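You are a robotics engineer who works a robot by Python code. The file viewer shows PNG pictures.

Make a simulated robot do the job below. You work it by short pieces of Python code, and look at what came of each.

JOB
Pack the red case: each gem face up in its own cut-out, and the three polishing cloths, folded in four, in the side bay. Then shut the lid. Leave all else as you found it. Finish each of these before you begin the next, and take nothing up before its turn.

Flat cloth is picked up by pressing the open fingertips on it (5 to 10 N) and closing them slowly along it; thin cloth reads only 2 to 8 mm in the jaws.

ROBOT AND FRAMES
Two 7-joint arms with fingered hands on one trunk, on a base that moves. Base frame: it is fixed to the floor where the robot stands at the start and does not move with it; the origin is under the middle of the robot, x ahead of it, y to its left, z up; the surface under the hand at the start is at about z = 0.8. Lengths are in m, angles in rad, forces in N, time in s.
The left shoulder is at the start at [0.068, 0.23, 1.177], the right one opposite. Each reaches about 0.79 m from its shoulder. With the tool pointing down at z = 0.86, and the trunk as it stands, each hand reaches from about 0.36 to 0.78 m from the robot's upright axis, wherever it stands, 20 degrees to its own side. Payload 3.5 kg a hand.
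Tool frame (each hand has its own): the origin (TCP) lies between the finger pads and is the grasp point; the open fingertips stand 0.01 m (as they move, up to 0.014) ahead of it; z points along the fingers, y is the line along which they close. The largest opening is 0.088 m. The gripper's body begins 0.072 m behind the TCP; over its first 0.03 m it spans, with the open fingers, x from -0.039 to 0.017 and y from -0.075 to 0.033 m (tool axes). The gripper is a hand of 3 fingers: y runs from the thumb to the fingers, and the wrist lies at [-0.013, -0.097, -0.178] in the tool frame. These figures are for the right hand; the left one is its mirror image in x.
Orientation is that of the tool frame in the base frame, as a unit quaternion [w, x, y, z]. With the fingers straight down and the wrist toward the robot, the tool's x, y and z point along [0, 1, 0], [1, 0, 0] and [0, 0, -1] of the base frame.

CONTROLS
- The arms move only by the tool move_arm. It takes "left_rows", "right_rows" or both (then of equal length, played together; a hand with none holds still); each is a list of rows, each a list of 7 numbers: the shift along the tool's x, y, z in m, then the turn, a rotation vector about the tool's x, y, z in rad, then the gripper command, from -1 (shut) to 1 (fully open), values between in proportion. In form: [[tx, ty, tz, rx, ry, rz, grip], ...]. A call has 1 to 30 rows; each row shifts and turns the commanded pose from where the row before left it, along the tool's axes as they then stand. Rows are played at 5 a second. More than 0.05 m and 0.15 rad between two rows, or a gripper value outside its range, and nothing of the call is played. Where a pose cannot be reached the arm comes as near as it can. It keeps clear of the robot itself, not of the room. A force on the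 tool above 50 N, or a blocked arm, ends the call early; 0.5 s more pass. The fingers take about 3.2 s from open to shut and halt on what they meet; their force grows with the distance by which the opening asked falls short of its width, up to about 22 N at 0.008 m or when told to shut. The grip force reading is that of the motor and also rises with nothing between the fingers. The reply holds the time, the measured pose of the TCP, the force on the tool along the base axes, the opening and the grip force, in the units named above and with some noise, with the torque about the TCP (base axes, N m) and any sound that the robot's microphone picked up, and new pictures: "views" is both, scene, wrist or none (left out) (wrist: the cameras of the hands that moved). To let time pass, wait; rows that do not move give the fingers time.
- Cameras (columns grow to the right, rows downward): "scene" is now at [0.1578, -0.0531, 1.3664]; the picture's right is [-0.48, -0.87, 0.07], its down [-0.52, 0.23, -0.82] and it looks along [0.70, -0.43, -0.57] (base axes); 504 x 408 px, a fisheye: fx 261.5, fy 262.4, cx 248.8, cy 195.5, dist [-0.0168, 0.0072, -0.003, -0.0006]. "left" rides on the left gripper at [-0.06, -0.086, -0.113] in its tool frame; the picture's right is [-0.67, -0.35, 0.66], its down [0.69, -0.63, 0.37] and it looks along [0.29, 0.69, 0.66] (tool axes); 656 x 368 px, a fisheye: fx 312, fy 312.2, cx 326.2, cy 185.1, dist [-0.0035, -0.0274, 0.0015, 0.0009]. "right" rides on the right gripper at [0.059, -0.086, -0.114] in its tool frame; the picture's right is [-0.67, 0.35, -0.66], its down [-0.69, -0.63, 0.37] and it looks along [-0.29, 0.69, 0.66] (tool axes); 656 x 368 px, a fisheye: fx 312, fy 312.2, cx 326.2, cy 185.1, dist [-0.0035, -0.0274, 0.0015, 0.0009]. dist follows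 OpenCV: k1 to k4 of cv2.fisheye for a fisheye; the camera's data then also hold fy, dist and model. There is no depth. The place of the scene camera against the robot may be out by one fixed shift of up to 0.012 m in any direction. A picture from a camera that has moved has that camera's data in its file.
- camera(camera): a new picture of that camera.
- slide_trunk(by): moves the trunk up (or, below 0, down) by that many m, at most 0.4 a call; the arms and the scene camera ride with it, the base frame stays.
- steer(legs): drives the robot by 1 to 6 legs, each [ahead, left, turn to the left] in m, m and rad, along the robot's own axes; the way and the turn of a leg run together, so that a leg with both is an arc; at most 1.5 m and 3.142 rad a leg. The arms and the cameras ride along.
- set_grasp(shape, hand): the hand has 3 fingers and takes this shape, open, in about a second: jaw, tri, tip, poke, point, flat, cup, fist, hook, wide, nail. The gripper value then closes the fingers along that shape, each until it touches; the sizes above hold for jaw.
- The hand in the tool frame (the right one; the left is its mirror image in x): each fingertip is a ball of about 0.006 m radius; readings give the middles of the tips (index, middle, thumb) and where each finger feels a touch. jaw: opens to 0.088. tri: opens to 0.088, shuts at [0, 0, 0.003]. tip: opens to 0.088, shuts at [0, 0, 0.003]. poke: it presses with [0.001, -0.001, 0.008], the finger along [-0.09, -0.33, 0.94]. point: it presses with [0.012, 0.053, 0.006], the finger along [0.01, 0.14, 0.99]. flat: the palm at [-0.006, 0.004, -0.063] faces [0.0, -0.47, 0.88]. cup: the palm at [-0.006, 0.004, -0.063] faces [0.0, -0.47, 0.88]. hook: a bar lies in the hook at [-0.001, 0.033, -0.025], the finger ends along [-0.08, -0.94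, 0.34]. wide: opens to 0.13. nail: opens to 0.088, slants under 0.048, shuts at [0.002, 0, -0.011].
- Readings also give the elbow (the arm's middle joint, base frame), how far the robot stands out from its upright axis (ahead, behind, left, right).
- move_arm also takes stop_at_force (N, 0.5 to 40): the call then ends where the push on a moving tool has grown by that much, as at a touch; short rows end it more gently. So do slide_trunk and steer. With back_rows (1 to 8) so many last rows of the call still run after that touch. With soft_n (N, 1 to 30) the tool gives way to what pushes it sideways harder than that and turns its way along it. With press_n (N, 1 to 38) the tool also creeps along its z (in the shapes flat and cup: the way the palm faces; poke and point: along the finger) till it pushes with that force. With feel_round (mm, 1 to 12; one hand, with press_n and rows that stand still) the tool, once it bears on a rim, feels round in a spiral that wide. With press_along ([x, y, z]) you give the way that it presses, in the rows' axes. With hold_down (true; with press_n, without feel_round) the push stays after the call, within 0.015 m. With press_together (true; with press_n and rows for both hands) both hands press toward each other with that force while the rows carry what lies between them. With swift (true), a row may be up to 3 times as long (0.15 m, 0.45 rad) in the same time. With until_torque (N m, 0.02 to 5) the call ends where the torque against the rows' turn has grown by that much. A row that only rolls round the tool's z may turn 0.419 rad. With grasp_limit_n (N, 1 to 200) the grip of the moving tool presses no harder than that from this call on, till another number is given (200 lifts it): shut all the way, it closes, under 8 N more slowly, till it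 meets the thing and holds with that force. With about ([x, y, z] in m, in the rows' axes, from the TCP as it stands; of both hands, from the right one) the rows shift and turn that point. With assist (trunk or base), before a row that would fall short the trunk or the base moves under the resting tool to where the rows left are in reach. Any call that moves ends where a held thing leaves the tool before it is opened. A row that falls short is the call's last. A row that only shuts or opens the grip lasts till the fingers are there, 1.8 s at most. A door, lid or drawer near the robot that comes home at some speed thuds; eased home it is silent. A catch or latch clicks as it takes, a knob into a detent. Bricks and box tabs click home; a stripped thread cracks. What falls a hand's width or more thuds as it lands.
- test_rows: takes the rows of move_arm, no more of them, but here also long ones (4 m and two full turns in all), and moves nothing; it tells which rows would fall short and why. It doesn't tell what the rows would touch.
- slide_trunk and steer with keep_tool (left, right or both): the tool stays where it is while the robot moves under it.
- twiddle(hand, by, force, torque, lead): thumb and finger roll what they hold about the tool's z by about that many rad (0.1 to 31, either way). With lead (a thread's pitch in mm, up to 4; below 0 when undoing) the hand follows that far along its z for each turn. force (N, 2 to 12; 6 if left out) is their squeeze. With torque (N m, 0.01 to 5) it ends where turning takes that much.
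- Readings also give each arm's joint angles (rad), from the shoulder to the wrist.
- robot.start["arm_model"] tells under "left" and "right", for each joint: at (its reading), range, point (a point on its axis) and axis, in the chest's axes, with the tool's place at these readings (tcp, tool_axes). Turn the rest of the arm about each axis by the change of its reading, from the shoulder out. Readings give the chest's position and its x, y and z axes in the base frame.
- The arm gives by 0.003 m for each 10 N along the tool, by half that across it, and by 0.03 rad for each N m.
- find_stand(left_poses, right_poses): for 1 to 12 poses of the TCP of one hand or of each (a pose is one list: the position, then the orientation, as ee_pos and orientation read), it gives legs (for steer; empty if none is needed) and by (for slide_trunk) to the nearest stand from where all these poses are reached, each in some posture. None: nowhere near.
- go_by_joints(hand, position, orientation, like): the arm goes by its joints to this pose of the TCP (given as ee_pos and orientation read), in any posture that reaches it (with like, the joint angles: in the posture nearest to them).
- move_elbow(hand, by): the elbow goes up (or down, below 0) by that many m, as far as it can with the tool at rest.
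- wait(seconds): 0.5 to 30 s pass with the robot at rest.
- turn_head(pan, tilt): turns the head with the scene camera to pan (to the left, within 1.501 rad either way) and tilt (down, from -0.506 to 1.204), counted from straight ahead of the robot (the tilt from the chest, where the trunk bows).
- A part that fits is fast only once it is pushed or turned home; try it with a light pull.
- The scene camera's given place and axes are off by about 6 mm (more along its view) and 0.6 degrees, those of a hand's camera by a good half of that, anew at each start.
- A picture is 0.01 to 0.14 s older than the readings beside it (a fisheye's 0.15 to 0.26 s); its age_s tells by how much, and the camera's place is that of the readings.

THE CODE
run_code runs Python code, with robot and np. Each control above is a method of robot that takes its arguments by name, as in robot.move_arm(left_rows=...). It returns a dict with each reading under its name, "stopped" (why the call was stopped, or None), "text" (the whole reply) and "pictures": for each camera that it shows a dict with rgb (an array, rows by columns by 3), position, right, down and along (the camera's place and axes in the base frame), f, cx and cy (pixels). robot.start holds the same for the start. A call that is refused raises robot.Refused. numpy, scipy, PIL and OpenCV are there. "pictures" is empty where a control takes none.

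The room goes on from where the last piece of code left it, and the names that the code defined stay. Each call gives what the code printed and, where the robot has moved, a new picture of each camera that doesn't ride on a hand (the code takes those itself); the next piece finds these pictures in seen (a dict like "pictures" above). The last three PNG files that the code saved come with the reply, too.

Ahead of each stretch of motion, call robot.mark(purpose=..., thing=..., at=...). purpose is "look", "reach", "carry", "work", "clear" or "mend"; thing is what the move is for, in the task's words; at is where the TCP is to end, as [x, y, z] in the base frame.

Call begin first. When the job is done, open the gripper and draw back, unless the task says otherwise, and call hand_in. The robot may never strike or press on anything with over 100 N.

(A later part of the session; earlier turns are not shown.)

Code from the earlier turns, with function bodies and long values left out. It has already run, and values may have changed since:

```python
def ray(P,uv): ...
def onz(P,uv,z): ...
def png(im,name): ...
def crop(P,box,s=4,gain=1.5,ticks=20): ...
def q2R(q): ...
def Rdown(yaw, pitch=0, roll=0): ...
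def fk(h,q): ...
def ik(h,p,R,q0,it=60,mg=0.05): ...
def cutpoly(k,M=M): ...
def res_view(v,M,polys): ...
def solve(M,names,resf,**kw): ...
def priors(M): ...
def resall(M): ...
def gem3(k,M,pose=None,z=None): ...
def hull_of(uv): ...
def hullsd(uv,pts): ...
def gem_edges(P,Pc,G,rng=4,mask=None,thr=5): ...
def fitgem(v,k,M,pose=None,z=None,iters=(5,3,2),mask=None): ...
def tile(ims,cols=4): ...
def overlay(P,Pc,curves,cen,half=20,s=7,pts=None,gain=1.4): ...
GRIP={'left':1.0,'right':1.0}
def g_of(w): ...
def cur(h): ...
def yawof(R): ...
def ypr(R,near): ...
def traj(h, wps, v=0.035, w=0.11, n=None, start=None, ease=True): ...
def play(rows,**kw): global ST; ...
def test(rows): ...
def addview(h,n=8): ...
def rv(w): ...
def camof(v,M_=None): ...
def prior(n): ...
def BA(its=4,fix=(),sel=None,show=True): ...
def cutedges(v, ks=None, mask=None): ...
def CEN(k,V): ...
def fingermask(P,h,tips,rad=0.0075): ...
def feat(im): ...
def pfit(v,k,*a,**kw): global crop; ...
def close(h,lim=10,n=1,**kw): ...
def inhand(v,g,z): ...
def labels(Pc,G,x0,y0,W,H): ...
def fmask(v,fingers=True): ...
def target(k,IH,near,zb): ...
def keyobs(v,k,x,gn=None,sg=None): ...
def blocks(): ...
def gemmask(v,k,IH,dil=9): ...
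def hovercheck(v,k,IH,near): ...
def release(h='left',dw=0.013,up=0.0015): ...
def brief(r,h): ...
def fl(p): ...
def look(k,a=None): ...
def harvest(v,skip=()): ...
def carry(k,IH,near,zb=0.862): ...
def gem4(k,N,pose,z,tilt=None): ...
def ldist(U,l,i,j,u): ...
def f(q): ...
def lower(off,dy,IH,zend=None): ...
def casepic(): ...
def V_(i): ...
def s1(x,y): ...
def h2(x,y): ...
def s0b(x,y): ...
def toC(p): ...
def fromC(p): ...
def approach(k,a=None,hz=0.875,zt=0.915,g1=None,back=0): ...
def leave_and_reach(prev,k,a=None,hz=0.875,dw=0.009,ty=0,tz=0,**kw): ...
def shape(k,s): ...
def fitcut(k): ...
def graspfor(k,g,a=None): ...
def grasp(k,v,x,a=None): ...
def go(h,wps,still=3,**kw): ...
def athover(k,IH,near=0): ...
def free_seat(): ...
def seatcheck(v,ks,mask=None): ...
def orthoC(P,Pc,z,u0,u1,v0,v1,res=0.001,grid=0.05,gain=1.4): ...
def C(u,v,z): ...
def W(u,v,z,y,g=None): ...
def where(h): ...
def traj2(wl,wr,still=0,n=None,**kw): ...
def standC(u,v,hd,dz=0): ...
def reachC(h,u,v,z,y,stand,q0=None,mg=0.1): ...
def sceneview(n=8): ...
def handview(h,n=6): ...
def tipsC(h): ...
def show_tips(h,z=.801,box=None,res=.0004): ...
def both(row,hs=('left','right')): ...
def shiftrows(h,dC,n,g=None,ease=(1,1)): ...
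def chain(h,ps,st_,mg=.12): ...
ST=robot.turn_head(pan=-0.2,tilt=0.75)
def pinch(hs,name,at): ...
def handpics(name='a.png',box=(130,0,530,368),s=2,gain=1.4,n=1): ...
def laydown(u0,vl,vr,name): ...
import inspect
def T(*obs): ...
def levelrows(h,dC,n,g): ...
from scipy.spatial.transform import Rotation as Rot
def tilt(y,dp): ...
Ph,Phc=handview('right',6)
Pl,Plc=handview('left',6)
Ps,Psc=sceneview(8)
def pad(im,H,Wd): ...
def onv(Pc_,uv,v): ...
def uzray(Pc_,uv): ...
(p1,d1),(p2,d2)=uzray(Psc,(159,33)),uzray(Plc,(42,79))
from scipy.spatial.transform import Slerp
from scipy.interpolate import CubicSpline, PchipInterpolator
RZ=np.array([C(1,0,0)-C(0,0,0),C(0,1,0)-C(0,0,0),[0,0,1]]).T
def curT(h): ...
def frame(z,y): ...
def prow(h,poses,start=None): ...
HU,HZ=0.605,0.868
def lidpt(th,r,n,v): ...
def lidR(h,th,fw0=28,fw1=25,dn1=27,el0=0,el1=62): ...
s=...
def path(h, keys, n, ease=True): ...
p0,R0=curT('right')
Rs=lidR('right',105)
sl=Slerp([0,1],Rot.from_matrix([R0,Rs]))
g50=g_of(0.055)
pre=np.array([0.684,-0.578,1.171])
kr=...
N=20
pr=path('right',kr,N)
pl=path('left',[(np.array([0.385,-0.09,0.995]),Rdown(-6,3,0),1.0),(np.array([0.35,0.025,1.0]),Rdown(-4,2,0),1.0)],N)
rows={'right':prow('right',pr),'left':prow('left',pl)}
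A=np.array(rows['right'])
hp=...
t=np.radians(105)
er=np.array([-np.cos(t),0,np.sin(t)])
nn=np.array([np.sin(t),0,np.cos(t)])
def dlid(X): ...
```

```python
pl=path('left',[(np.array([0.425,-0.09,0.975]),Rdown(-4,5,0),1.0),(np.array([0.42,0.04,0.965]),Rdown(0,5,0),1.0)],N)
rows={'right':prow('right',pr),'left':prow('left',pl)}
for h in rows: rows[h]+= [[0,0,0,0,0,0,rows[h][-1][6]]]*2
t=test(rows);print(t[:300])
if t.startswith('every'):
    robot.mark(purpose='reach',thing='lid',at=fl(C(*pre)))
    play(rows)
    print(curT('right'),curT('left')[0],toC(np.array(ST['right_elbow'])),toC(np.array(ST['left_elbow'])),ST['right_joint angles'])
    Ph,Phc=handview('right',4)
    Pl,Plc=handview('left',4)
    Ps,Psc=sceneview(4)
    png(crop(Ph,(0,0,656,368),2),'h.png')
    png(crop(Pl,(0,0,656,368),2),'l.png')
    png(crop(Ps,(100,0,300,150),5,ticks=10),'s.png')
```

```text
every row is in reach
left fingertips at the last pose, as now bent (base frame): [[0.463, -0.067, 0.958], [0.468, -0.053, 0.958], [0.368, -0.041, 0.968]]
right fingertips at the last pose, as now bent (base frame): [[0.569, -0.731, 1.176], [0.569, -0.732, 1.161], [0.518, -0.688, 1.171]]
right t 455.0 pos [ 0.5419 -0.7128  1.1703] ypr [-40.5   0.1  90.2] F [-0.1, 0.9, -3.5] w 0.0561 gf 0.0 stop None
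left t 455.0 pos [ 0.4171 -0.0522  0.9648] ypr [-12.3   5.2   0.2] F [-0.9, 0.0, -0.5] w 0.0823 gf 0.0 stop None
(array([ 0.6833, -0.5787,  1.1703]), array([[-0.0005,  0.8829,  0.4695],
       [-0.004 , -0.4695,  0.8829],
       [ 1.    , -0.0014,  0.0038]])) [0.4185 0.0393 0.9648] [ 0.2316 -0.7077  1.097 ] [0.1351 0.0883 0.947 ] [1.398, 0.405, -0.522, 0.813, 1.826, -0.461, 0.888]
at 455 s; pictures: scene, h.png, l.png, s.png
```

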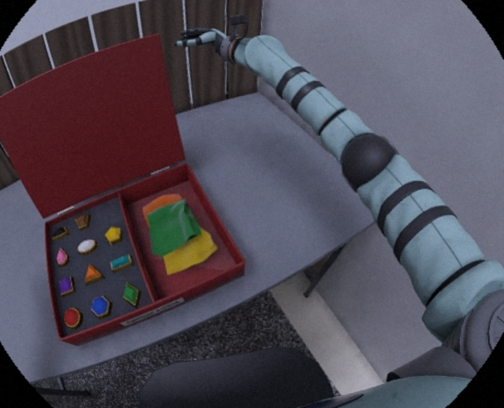

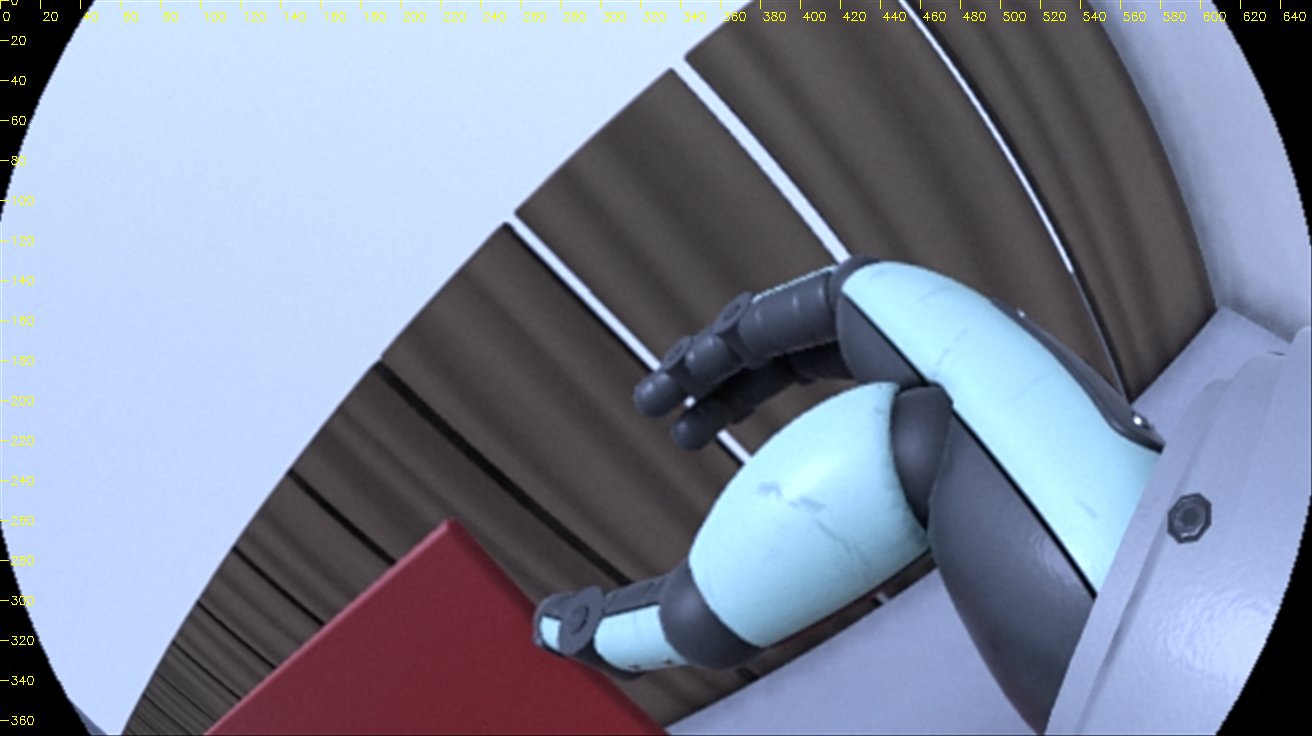

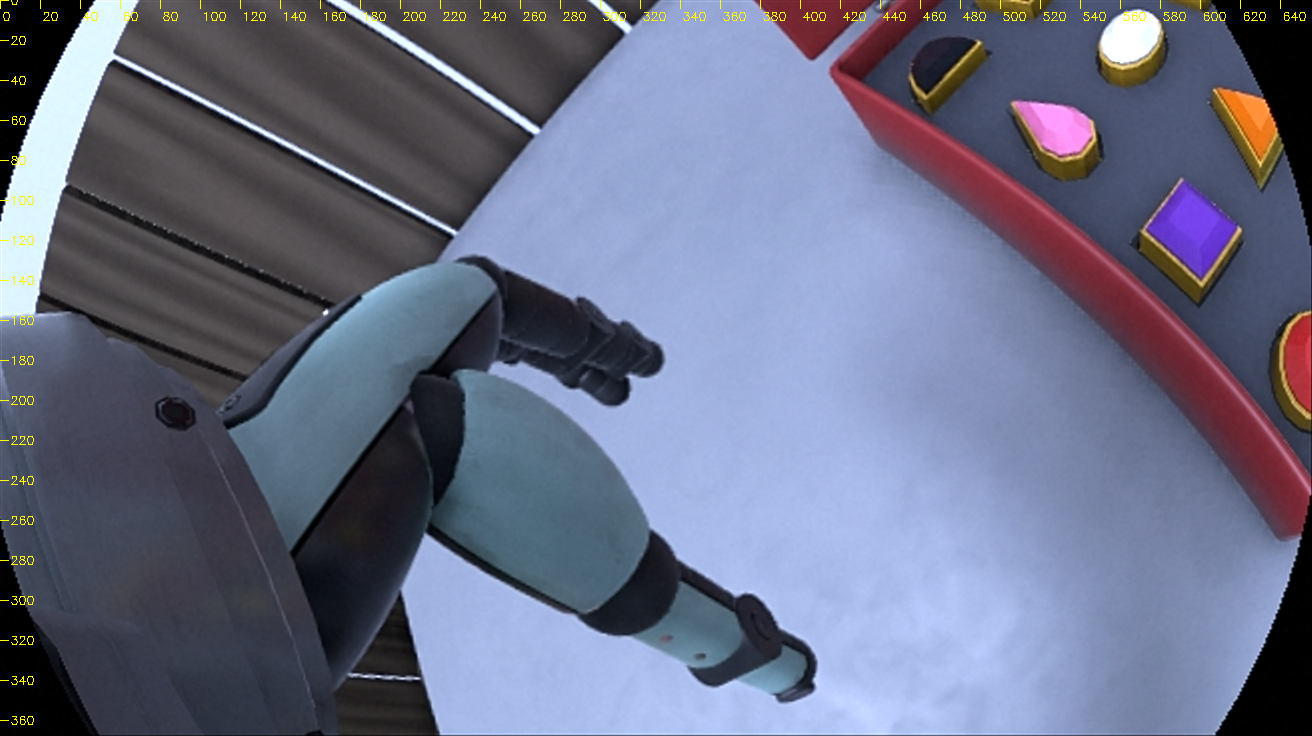

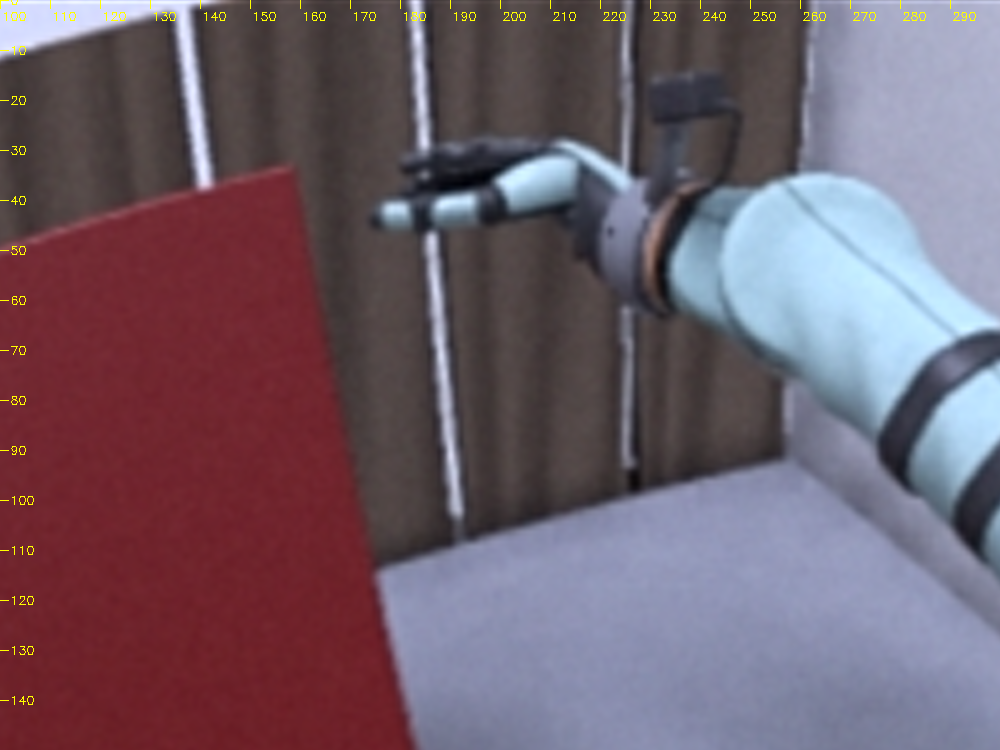

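```python
png(crop(Ph,(190,240,290,330),10,ticks=10),'h.png')
print('corner',T((Phc,(224,260)),(Psc,(158.5,33))))
for uv in [(224,260),(266,301),(333,366)]:
    print(uv,onv(Phc,uv,-0.531))
for uv in [(222,260),(104,367)]:
    o,d=uzray(Phc,uv); print('top edge z at u=.693',o[1]+d[1]*(0.693-o[0])/d[0])
```

```text
corner (array([ 0.6931, -0.5295,  1.1923]), [array([0.2, 0.2]), array([-0. , -0.1])])
(224, 260) [ 0.6913 -0.531   1.1929]
(266, 301) [ 0.6861 -0.531   1.1604]
(333, 366) [ 0.6709 -0.531   1.104 ]
top edge z at u=.693 1.1931752636668416
top edge z at u=.693 1.1911562139704213
at 455 s; pictures: h.png
```

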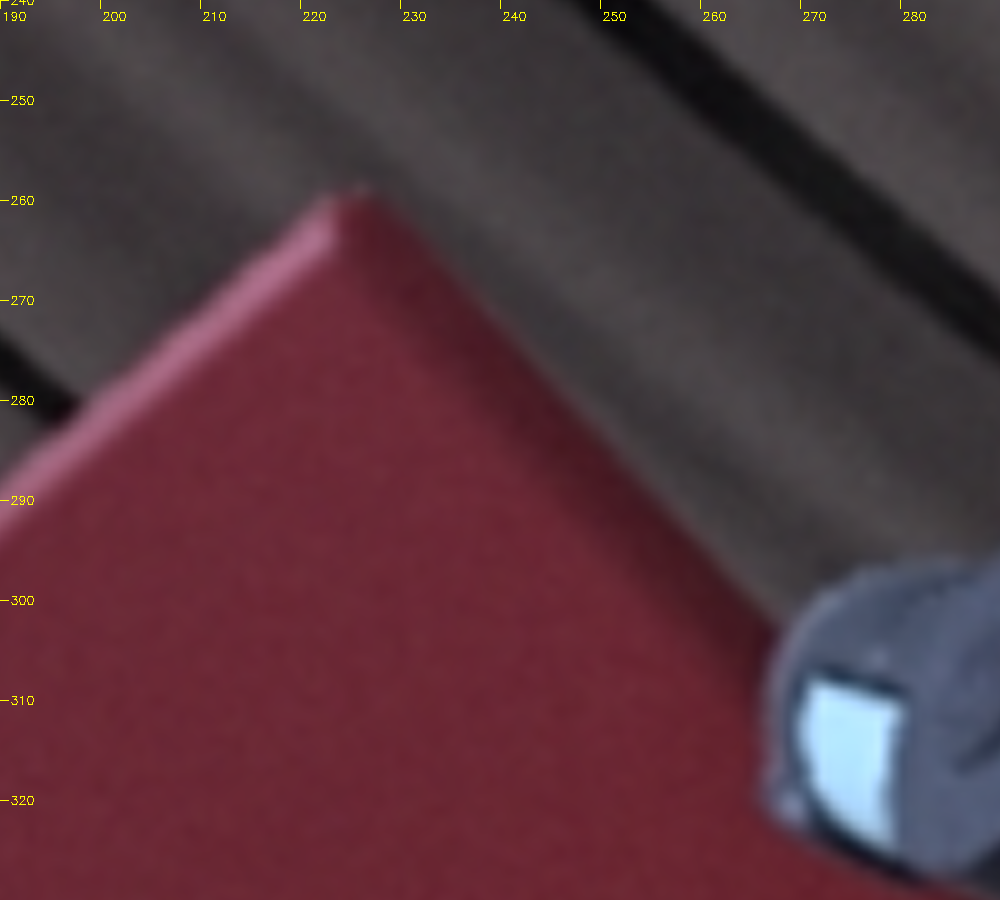

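```python
def needed(th,t=0.007):
    R=lidR('right',th); a=np.radians(th); n=np.array([np.sin(a),0,np.cos(a)])
    ny,nx=n@R[:,1],n@R[:,0]
    return (t+0.012-min(0.005*nx,-0.009*nx))/ny-0.012
print([(th,round(needed(th)*1000,1)) for th in (105,90,70,50,30,15,3)])
gc=g_of(0.021)
ps=lidpt(105,0.313,0.0008,-0.510); print(ps)
pr=path('right',[(np.array([0.687,-0.545,1.170]),Rs,g_of(0.048)),(ps,Rs,g_of(0.032))],6)
rows={'right':prow('right',pr)+[[0,0,0,0,0,0,gc]]}
robot.mark(purpose='reach',thing='lid',at=fl(C(*ps)))
play(rows)
GRIP['right']=gc
Ph,Phc=handview('right',2)
png(crop(Ph,(180,100,520,368),3),'h.png')
print(curT('right')[0],ST['right_fingertips'])
```

```text
[(105, np.float64(11.8)), (90, np.float64(10.2)), (70, np.float64(9.3)), (50, np.float64(10.0)), (30, np.float64(11.2)), (15, np.float64(13.2)), (3, np.float64(16.0))]
[ 0.6868 -0.51    1.1701]
right t 457.6 pos [ 0.5605 -0.6463  1.1704] ypr [-40.5   0.1  90.2] F [0.6, 1.4, -2.5] w 0.0202 gf 0.0 stop None
[ 0.687  -0.5098  1.1704] [[0.0049, 0.0134, 0.0027], [-0.0092, 0.016, 0.0032], [0.0, -0.0137, 0.0016]]
at 458 s; pictures: scene, h.png
```

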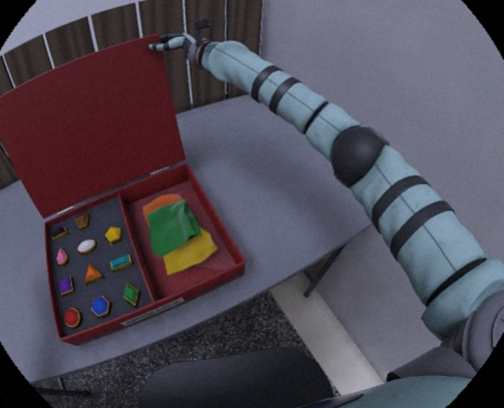

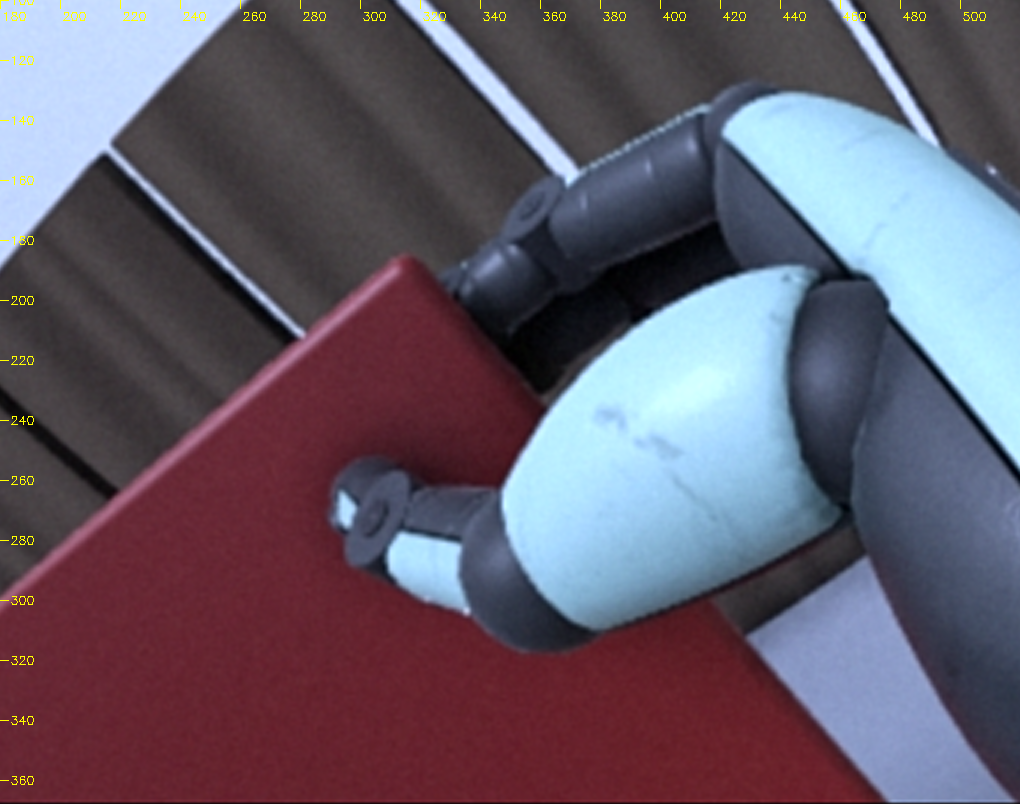

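```python
def arcposes(t0,t1,n,r0=0.313,r1=0.313,ease=(True,True)):
    w=np.ones(n)
    if ease[0]: w=np.minimum(w,(np.arange(n)+0.7)/2.5)
    if ease[1]: w=np.minimum(w,(n-np.arange(n)-0.3)/3.0)
    s=np.cumsum(w)/w.sum()
    return [(lidpt(t0+(t1-t0)*k,r0+(r1-r0)*k,0.0008,-0.510),lidR('right',t0+(t1-t0)*k),gc) for k in s]
full=prow('right',arcposes(105,5,24))
t=test({'right':full});print(t[:200])
if t.startswith('every'):
    pr=arcposes(105,70,10)
    robot.mark(purpose='work',thing='lid',at=fl(C(*pr[-1][0])))
    play({'right':prow('right',pr)})
    Ph,Phc=handview('right',1)
    png(crop(Ph,(180,100,520,368),3),'h.png')
    print(curT('right')[0],ST['right_fingertips'],toC(np.array(ST['right_elbow'])))
    print([l for l in ST['text'].split('\n') if 'touch' in l or 'sound' in l or 'hear' in l])
```

```text
every row is in reach
right fingertips at the last pose, as now bent (base frame): [[0.183, -0.557, 0.908], [0.192, -0.567, 0.903], [0.168, -0.561, 0.884]]
right t 460.1 pos [ 0.3761 -0.6057  1.1622] ypr [-36.3 -20.4  80.2] F [0.1, 0.4, -1.3] w 0.0207 gf 0.0 stop None
    ['right_touch: [-, -, [-0.0002, -0.0119, 0.0048]]']
[ 0.4982 -0.51    1.1622] [[0.0049, 0.0156, 0.0032], [-0.0083, 0.0159, 0.0044], [-0.0006, -0.0181, 0.0027]] [ 0.1362 -0.7903  1.011 ]
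['right_touch: [-, -, [-0.0002, -0.0119, 0.0048]]']
at 460 s; pictures: scene, h.png
```

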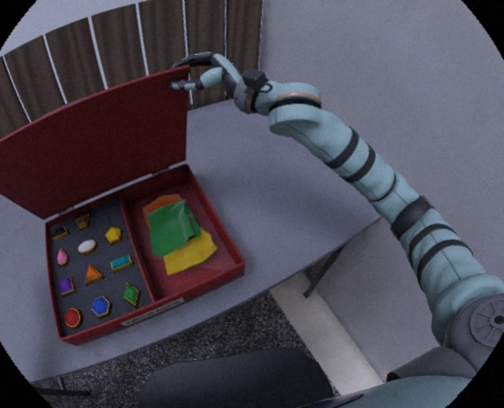

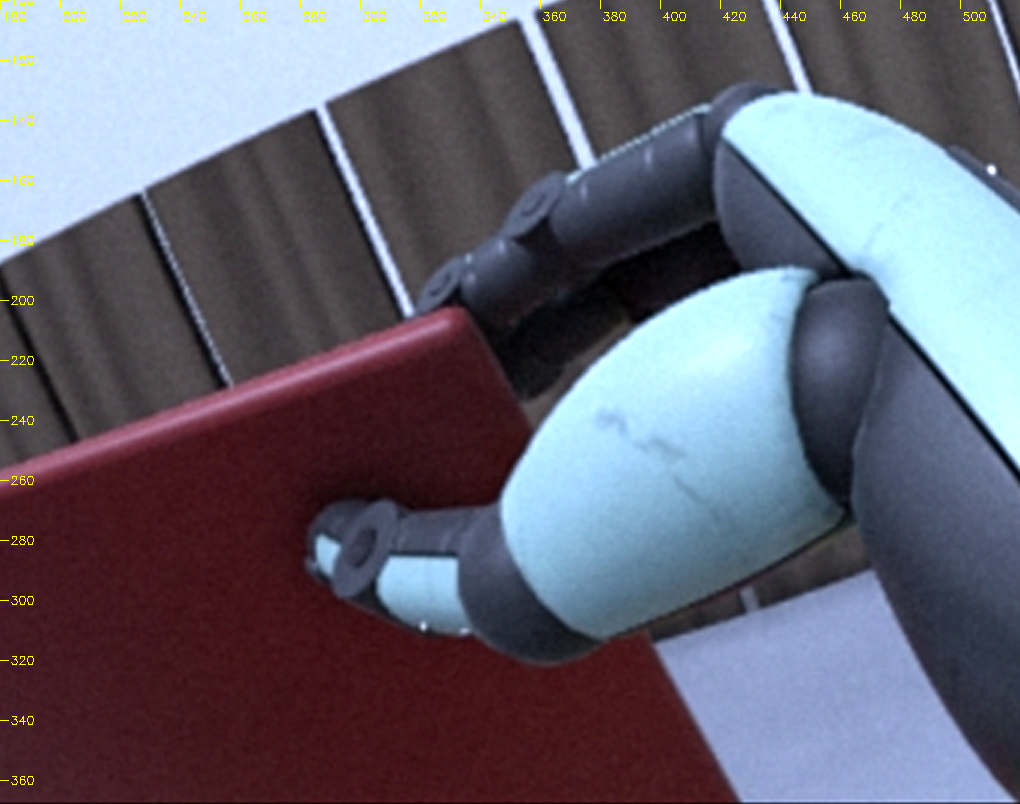

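```python
pr=arcposes(70,7,18)
robot.mark(purpose='work',thing='lid',at=fl(C(*pr[-1][0])))
play({'right':prow('right',pr)+[[0,0,0,0,0,0,gc]]})
Ph,Phc=handview('right',4)
png(crop(Ph,(0,0,656,368),2),'h.png')
p,R=curT('right')
print(p,[ (p+R@np.array(x)).round(4) for x in ST['right_fingertips']],ST['right_fingertips'],toC(np.array(ST['right_elbow'])))
print([l for l in ST['text'].split('\n') if 'touch' in l or 'sound' in l or 'hear' in l])
Pl,Plc=handview('left',4)
Ps,Psc=sceneview(4)
png(crop(Pl,(330,0,656,368),3),'l.png')
png(crop(Ps,(190,220,320,330),7,ticks=10),'s.png')
```

```text
right t 464.4 pos [ 0.1771 -0.5627  0.9067] ypr [ -3.1 -50.1  48.2] F [0.4, 1.8, -4.1] w 0.0205 gf 0.2 stop None
    ['right_touch: [-, -, [0.0027, -0.0203, -0.023]]']
[ 0.2946 -0.5111  0.9067] [array([ 0.3024, -0.504 ,  0.9196]), array([ 0.312 , -0.5105,  0.913 ]), array([ 0.2857, -0.5104,  0.8922])] [[0.0049, 0.0156, 0.0032], [-0.0083, 0.0159, 0.0044], [-0.0005, -0.0167, 0.0033]] [-0.0635 -0.8273  0.955 ]
['right_touch: [-, -, [0.0027, -0.0203, -0.023]]']
at 464 s; pictures: scene, h.png, l.png, s.png
```

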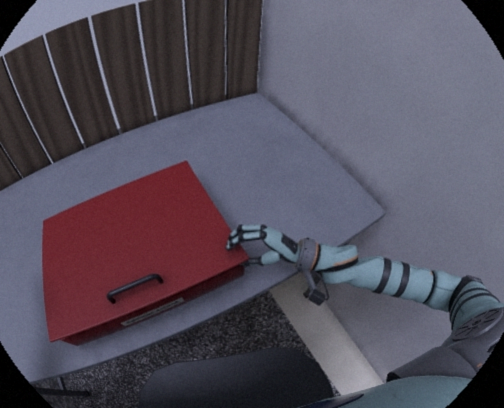

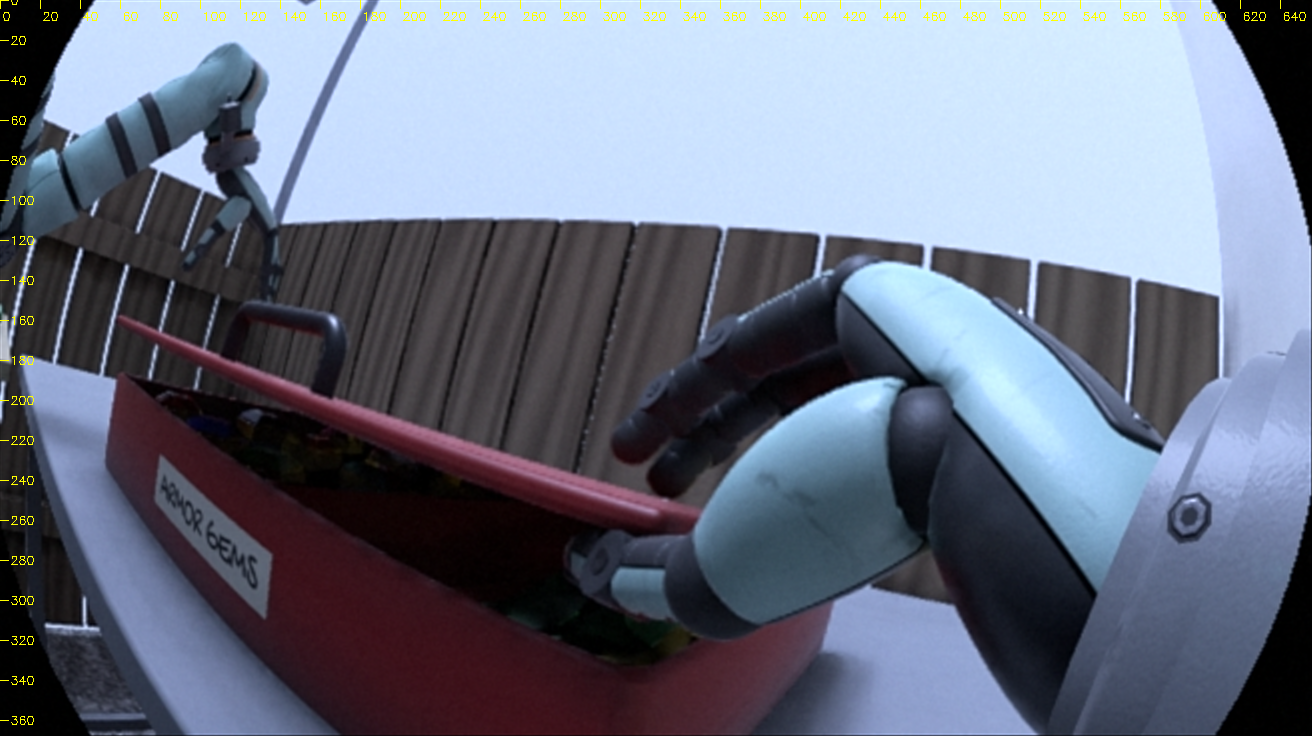

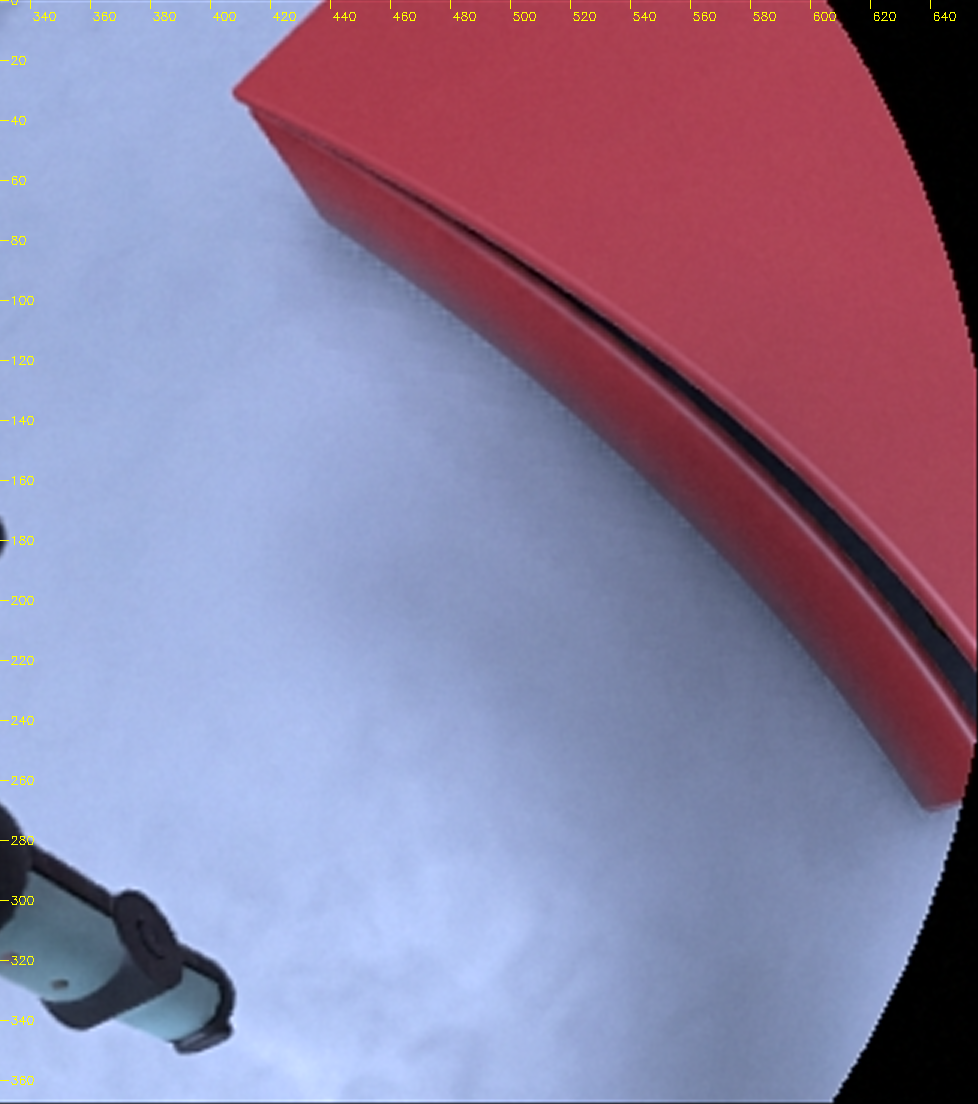

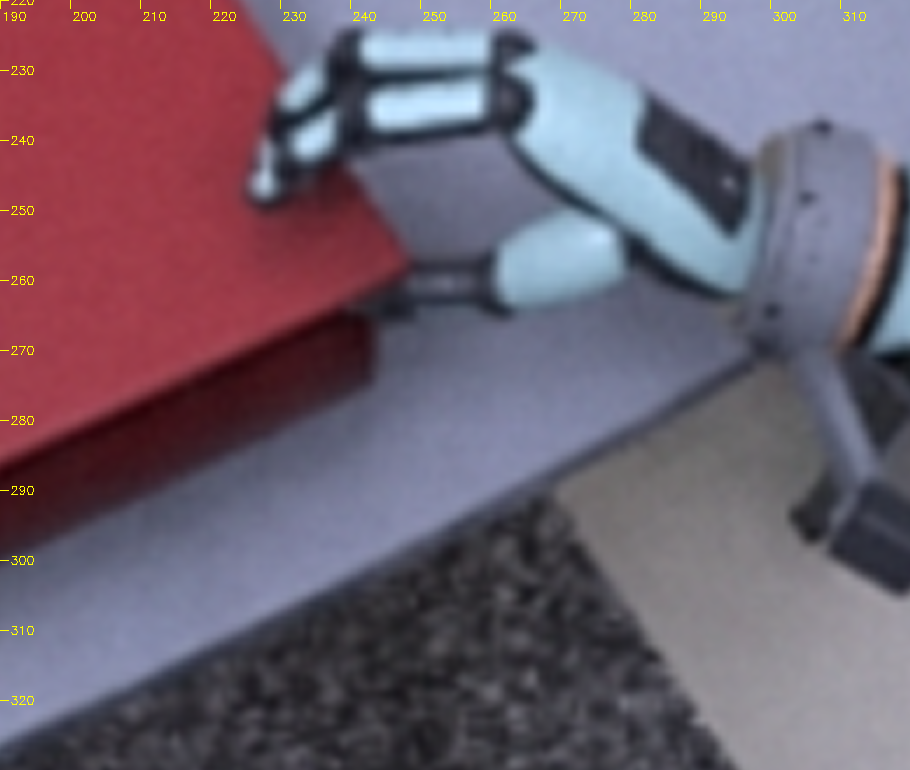

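```python
print('touch',p+R@np.array([0.0027,-0.0203,-0.023]))
print('lid corner',T((Phc,(330,258)),(Psc,(248.5,258))))
print('case foot',toC(onz(Psc,(243,274.5),0.801)),toC(onz(Psc,(190,299),0.801)))
print('foot by hand cam',toC(onz(Phc,(53,234),0.801)),toC(onz(Phc,(100,299),0.801)),toC(onz(Phc,(166,366),0.801)))
for uv in [(61,187),(160,262),(250,309)]:
    o,d=uzray(Phc,uv); print('rim z at u=.283',o[1]+d[1]*(0.283-o[0])/d[0])
for uv in [(60,161),(160,208),(260,249)]:
    o,d=uzray(Phc,uv); print('lid underside z at u=.272',o[1]+d[1]*(0.272-o[0])/d[0])
png(crop(Ph,(230,200,400,360),6,gain=2.0,ticks=10),'h.png')
```

```text
touch [ 0.2712 -0.5305  0.9023]
lid corner (array([ 0.2709, -0.5296,  0.9061]), [array([-2.2,  0.4]), array([ 0.3, -0.4])])
case foot [ 0.2825 -0.5263  0.801 ] [ 0.2844 -0.3983  0.801 ]
foot by hand cam [ 0.2802 -0.1207  0.801 ] [ 0.2794 -0.3265  0.801 ] [ 0.2795 -0.4345  0.801 ]
rim z at u=.283 0.8679438476992793
rim z at u=.283 0.8667220931201043
rim z at u=.283 0.8684257407168681
lid underside z at u=.272 0.9022729038184003
lid underside z at u=.272 0.9022533320353441
lid underside z at u=.272 0.9010386270758276
at 464 s; pictures: h.png
```

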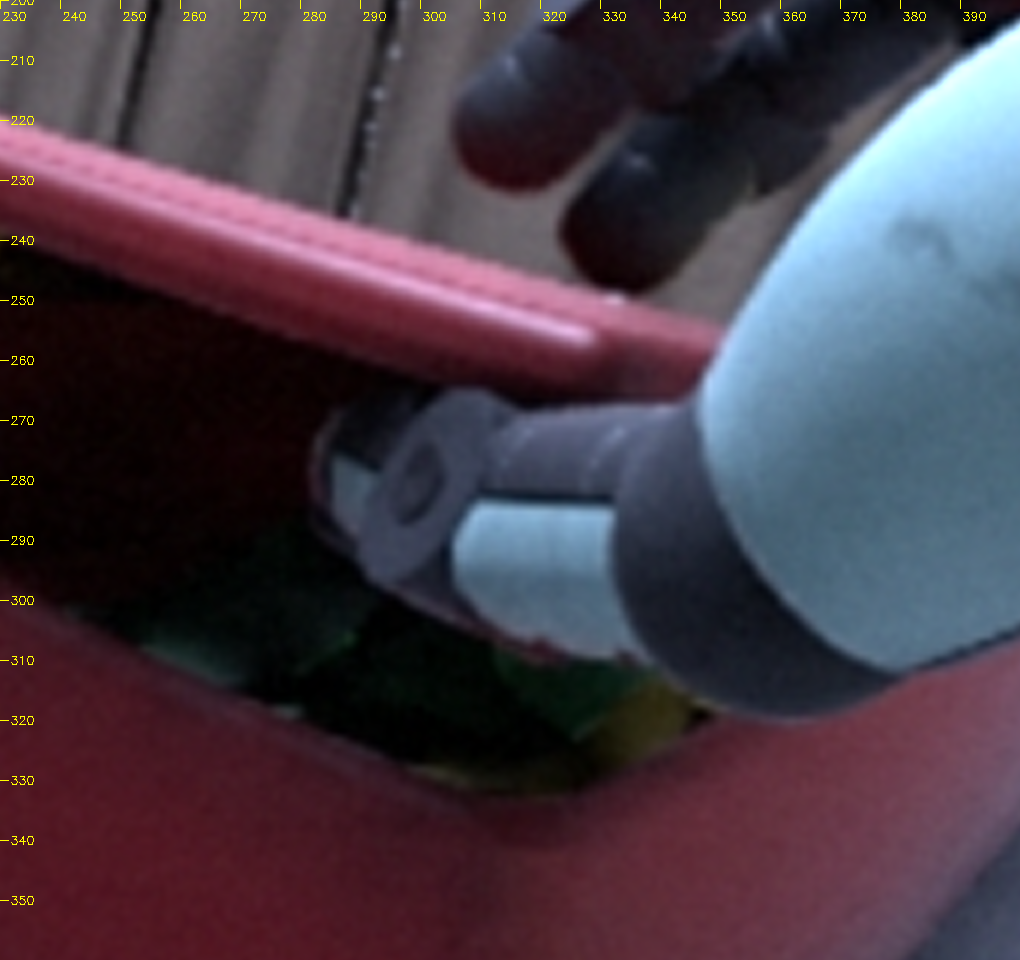

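```python
Re=lidR('right',7)
def tcp_for(th,w): return np.array(th)-Re@np.array([0,-(w/2+0.006),0.003])
seq=[((0.2845,0.890),0.021),((0.2815,0.885),0.025),((0.278,0.880),0.029),((0.275,0.876),0.033),((0.2738,0.872),0.033),((0.2735,0.868),0.033),((0.2735,0.8645),0.033),((0.2735,0.861),0.033),((0.2735,0.858),0.033),((0.2735,0.855),0.033),((0.2735,0.852),0.033)]
pr=[(tcp_for((u,-0.511,z),w),Re,g_of(w)) for (u,z),w in seq]
rows={'right':prow('right',pr)+[[0,0,0,0,0,0,g_of(0.033)]]}
t=test(rows);print(t[:100]);print(np.array(rows['right'])[:,:3].round(4))
if t.startswith('every'):
    robot.mark(purpose='work',thing='lid',at=fl(C(*pr[-1][0])))
    play(rows,stop_at_force=12)
    Ph,Phc=handview('right',4)
    png(crop(Ph,(0,0,656,368),2),'h.png')
    p,R=curT('right')
    print(p,[ (p+R@np.array(x)).round(4) for x in ST['right_fingertips']])
    print(ST['text'][:900])
```

```text
every row is in reach
right fingertips at the last pose, as now bent (base frame): [[0.179, -0.556, 
[[-0.0012 -0.0027  0.0003]
 [-0.0004 -0.0037  0.001 ]
 [-0.0001 -0.0041  0.0008]
 [ 0.0001 -0.003   0.0005]
 [-0.0011 -0.0038  0.0012]
 [-0.0017 -0.0033  0.0016]
 [-0.0017 -0.0027  0.0015]
 [-0.0017 -0.0027  0.0015]
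 [-0.0014 -0.0023  0.0013]
 [-0.0014 -0.0023  0.0013]
 [-0.0014 -0.0023  0.0013]
 [ 0.      0.      0.    ]]
right t 466.9 pos [ 0.1691 -0.5613  0.8717] ypr [ -3.7 -50.2  48.3] F [0.7, 1.7, 0.4] w 0.0334 gf 0.0 stop None
    ['right_touch: [-, [-0.0129, 0.0221, 0.0089], -]']
[ 0.2865 -0.5114  0.8717] [array([ 0.2986, -0.5042,  0.8905]), array([ 0.3082, -0.5109,  0.8841]), array([ 0.2732, -0.5111,  0.8531])]
time_s: 466.9
left_ee_pos: [0.4164, -0.0522, 0.9651]
left_orientation: [-0.035, 0.778, 0.627, -0.026]
left_force: [-0.7, 0.2, -0.2]
left_ft_torque: [-0.04, -0.01, -0.01]
left_grip_width: 0.0823
left_gripper_force: 0.1
left_shape: jaw
left_fingertips: [[-0.0052, 0.048, 0.0028], [0.0098, 0.0508, 0.0029], [0.0005, -0.0511, 0.0012]]
left_joint angles: [-0.045, 0.778, 0.841, 2.222, 1.799, -2.372, 1.105]
left_elbow: [0.152, 0.056, 0.947]
right_ee_pos: [0.1691, -0.5613, 0.8717]
right_orientation: [0.029, 0.484, 0.692, 0.535]
right_force: [0.7, 1.7, 0.4]
right_ft_torque: [0.04, -0.23, -0.1]
right_grip_width: 0.0334
right_gripper_force: 0.0
right_shape: jaw
right_fingertips: [[0.005, 0.0228, 0.0026], [-0.0083, 0.0233, 0.0037], [0.0002, -0.0227, 0.003]]
right_touch: [-, [-0.0129, 0.0221, 0.0089], -]
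right_joint angles: [0.229, 0.876, -0.789, 1.993, -0.066, 0.426, 0.998]
right_elbow: [-0.25, -0.777
at 467 s; pictures: scene, h.png
```

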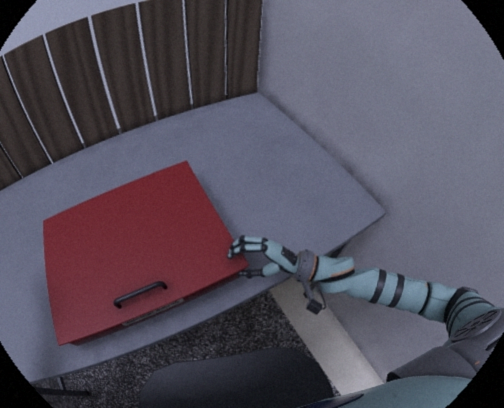

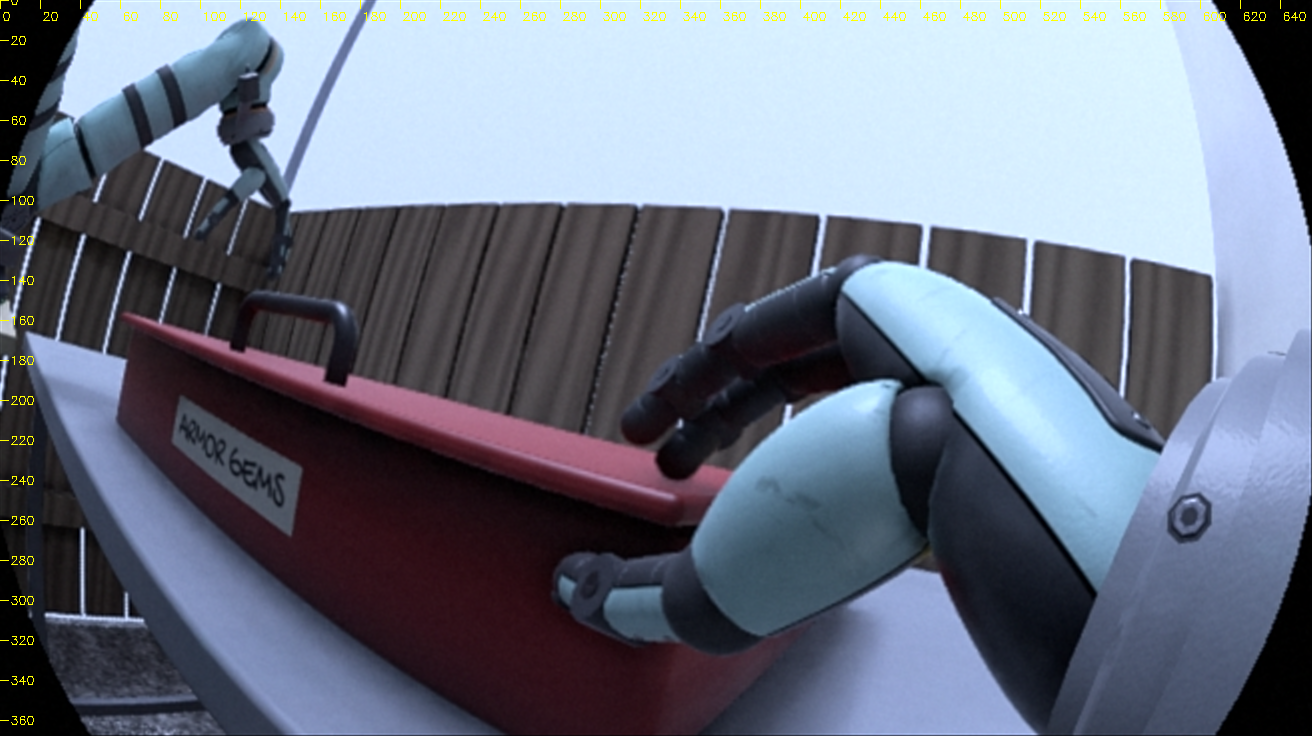

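```python
print(ST['text'][900:])
for uv in [(63,160),(160,208),(260,246),(335,263)]:
    o,d=uzray(Phc,uv); print('lid underside z at u=.2705',o[1]+d[1]*(0.2705-o[0])/d[0])
Pl,Plc=handview('left',6)
Ps,Psc=sceneview(6)
png(crop(Pl,(390,0,656,300),4),'l.png')
png(crop(Ph,(40,130,400,300),4,gain=2.0),'h.png')
print('lid front right',T((Phc,(339,252)),(Psc,(246.3,263.5))))
print('rear right on v',onv(Psc,(187,161.5),-0.5305),'rear left',onv(Psc,(43,219.5),-0.102),'front left',onv(Psc,(58,345),-0.102))
```

```text
, 0.94]
right joints allow a turn about the tool's z of: [2.269, -4.189]
trunk travel left (down, up): [-0.227, 0.227]
robot x, y, heading: [-0.1101, -0.332, -0.538]
stands out: [0.4, 0.25, 0.55, 0.53]
chest position: [-0.1014, -0.3365, 1.1533]
chest axes: [[0.8534, -0.5028, -0.1372], [0.5076, 0.8616, -0.0002], [0.1183, -0.0694, 0.9905]]
head pan, tilt: [-0.201, 0.749]
lid underside z at u=.2705 0.8702024659940505
lid underside z at u=.2705 0.8664453298663551
lid underside z at u=.2705 0.8663481955663366
lid underside z at u=.2705 0.869113983498301
lid front right (array([ 0.2748, -0.5282,  0.8733]), [array([-1.2,  0.2]), array([ 0.2, -0.2])])
rear right on v [ 0.594  -0.5305  0.8748] rear left [ 0.6034 -0.102   0.8733] front left [ 0.2689 -0.102   0.876 ]
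at 467 s; pictures: l.png, h.png
```

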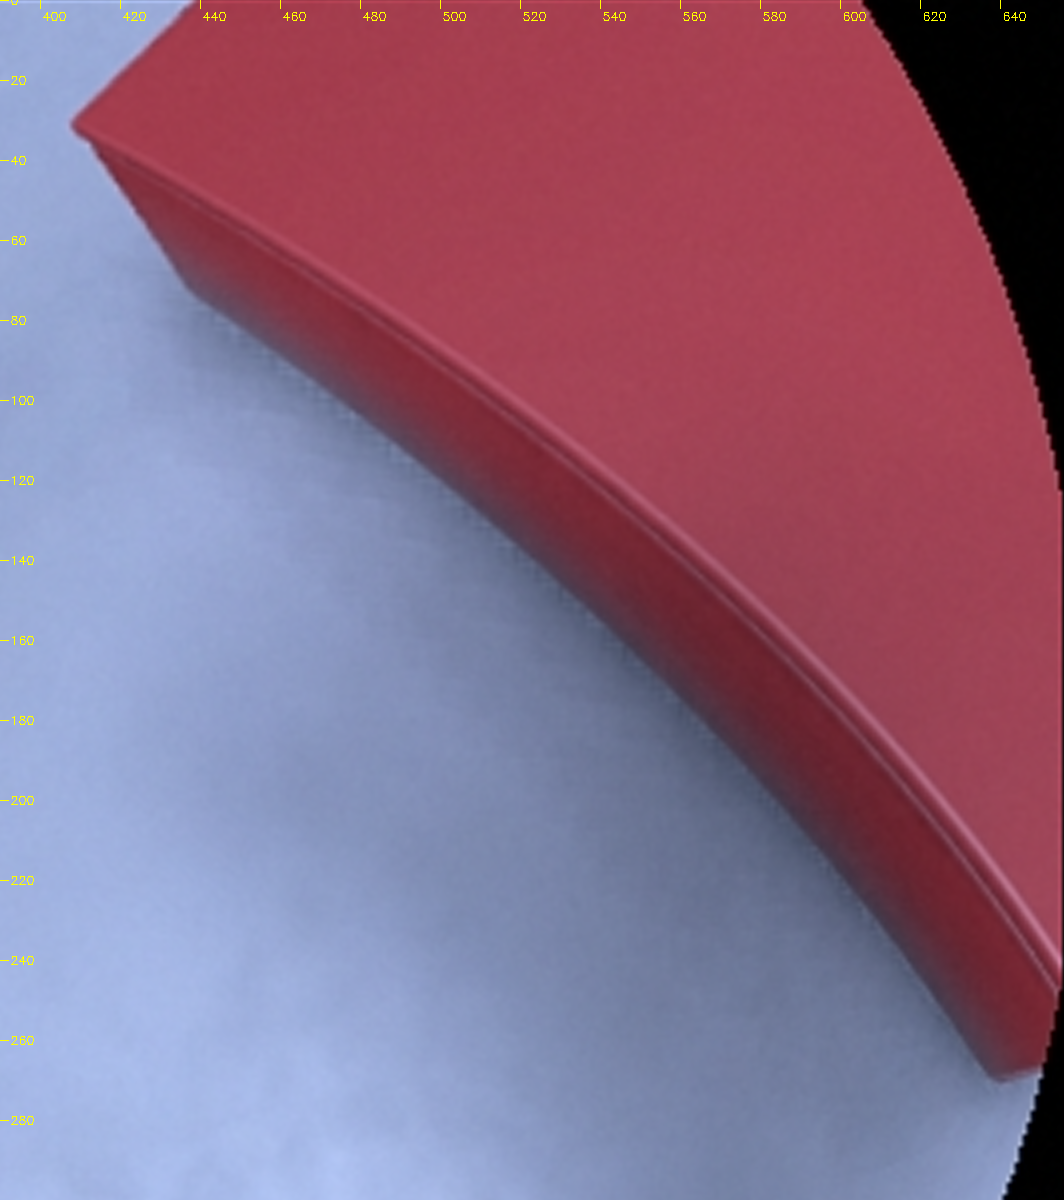

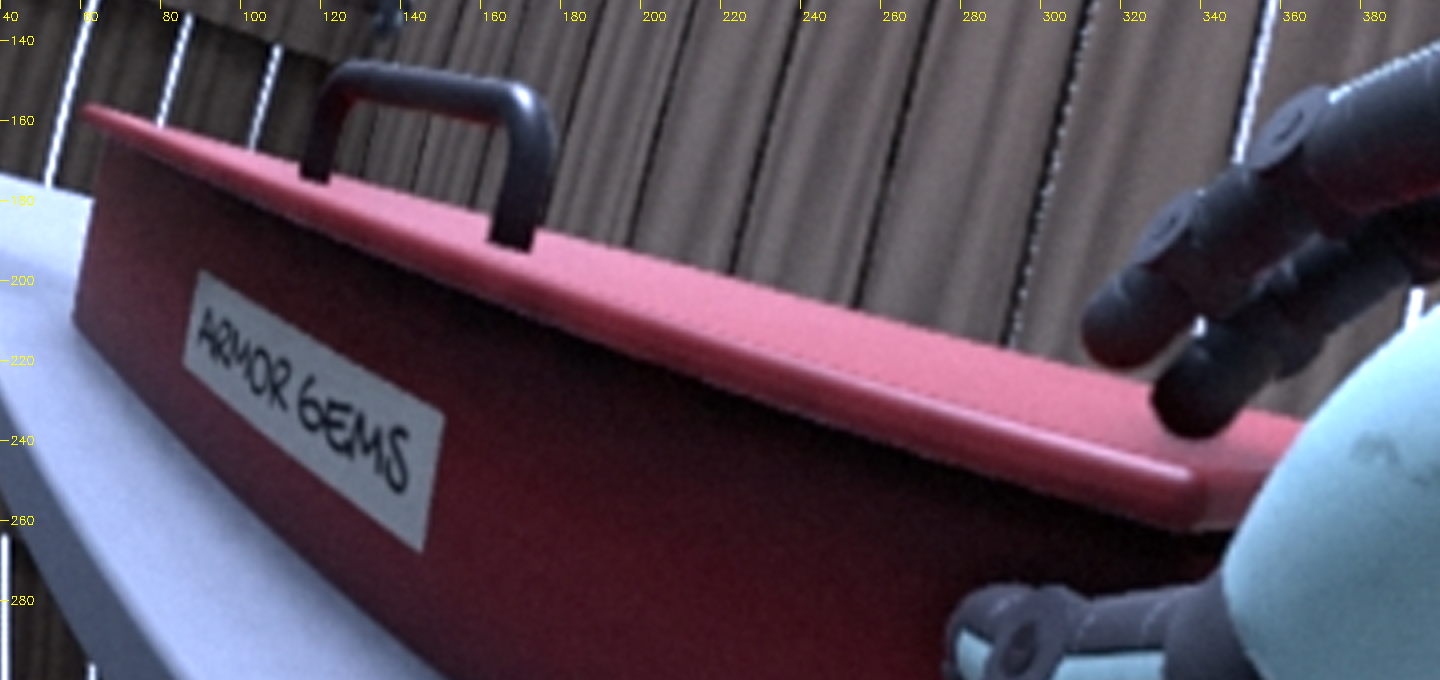

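```python
GRIP['right']=g_of(0.033)
R2=lidR('right',7,dn1=40,el1=45)
pr=path('right',[(np.array([0.279,-0.545,0.876]),Re,g_of(0.048)),(np.array([0.28,-0.61,0.90]),Re,g_of(0.072)),(np.array([0.315,-0.665,0.955]),R2,1.0)],10)
rows={'right':prow('right',pr)+[[0,0,0,0,0,0,1.0]]}
t=test(rows);print(t[:100])
if t.startswith('every'):
    robot.mark(purpose='clear',thing='lid',at=fl(C(*pr[-1][0])))
    play(rows)
    Ph,Phc=handview('right',4)
    Ps,Psc=sceneview(4)
    png(crop(Ph,(0,0,656,368),2),'h.png')
    png(crop(Ps,(0,0,504,408),2),'s.png')
    print(toC(np.array(ST['right_elbow'])), curT('right')[0], curT('left')[0])
```

```text
every row is in reach
right fingertips at the last pose, as now bent (base frame): [[0.184, -0.715, 
right t 469.9 pos [ 0.1645 -0.7174  0.9532] ypr [ -9.2 -31.9  44.5] F [-0.5, 0.8, -1.0] w 0.0856 gf 0.0 stop None
[-0.0757 -0.8925  1.103 ] [ 0.3158 -0.6648  0.9532] [0.4181 0.0388 0.9651]
at 470 s; pictures: scene, h.png, s.png
```

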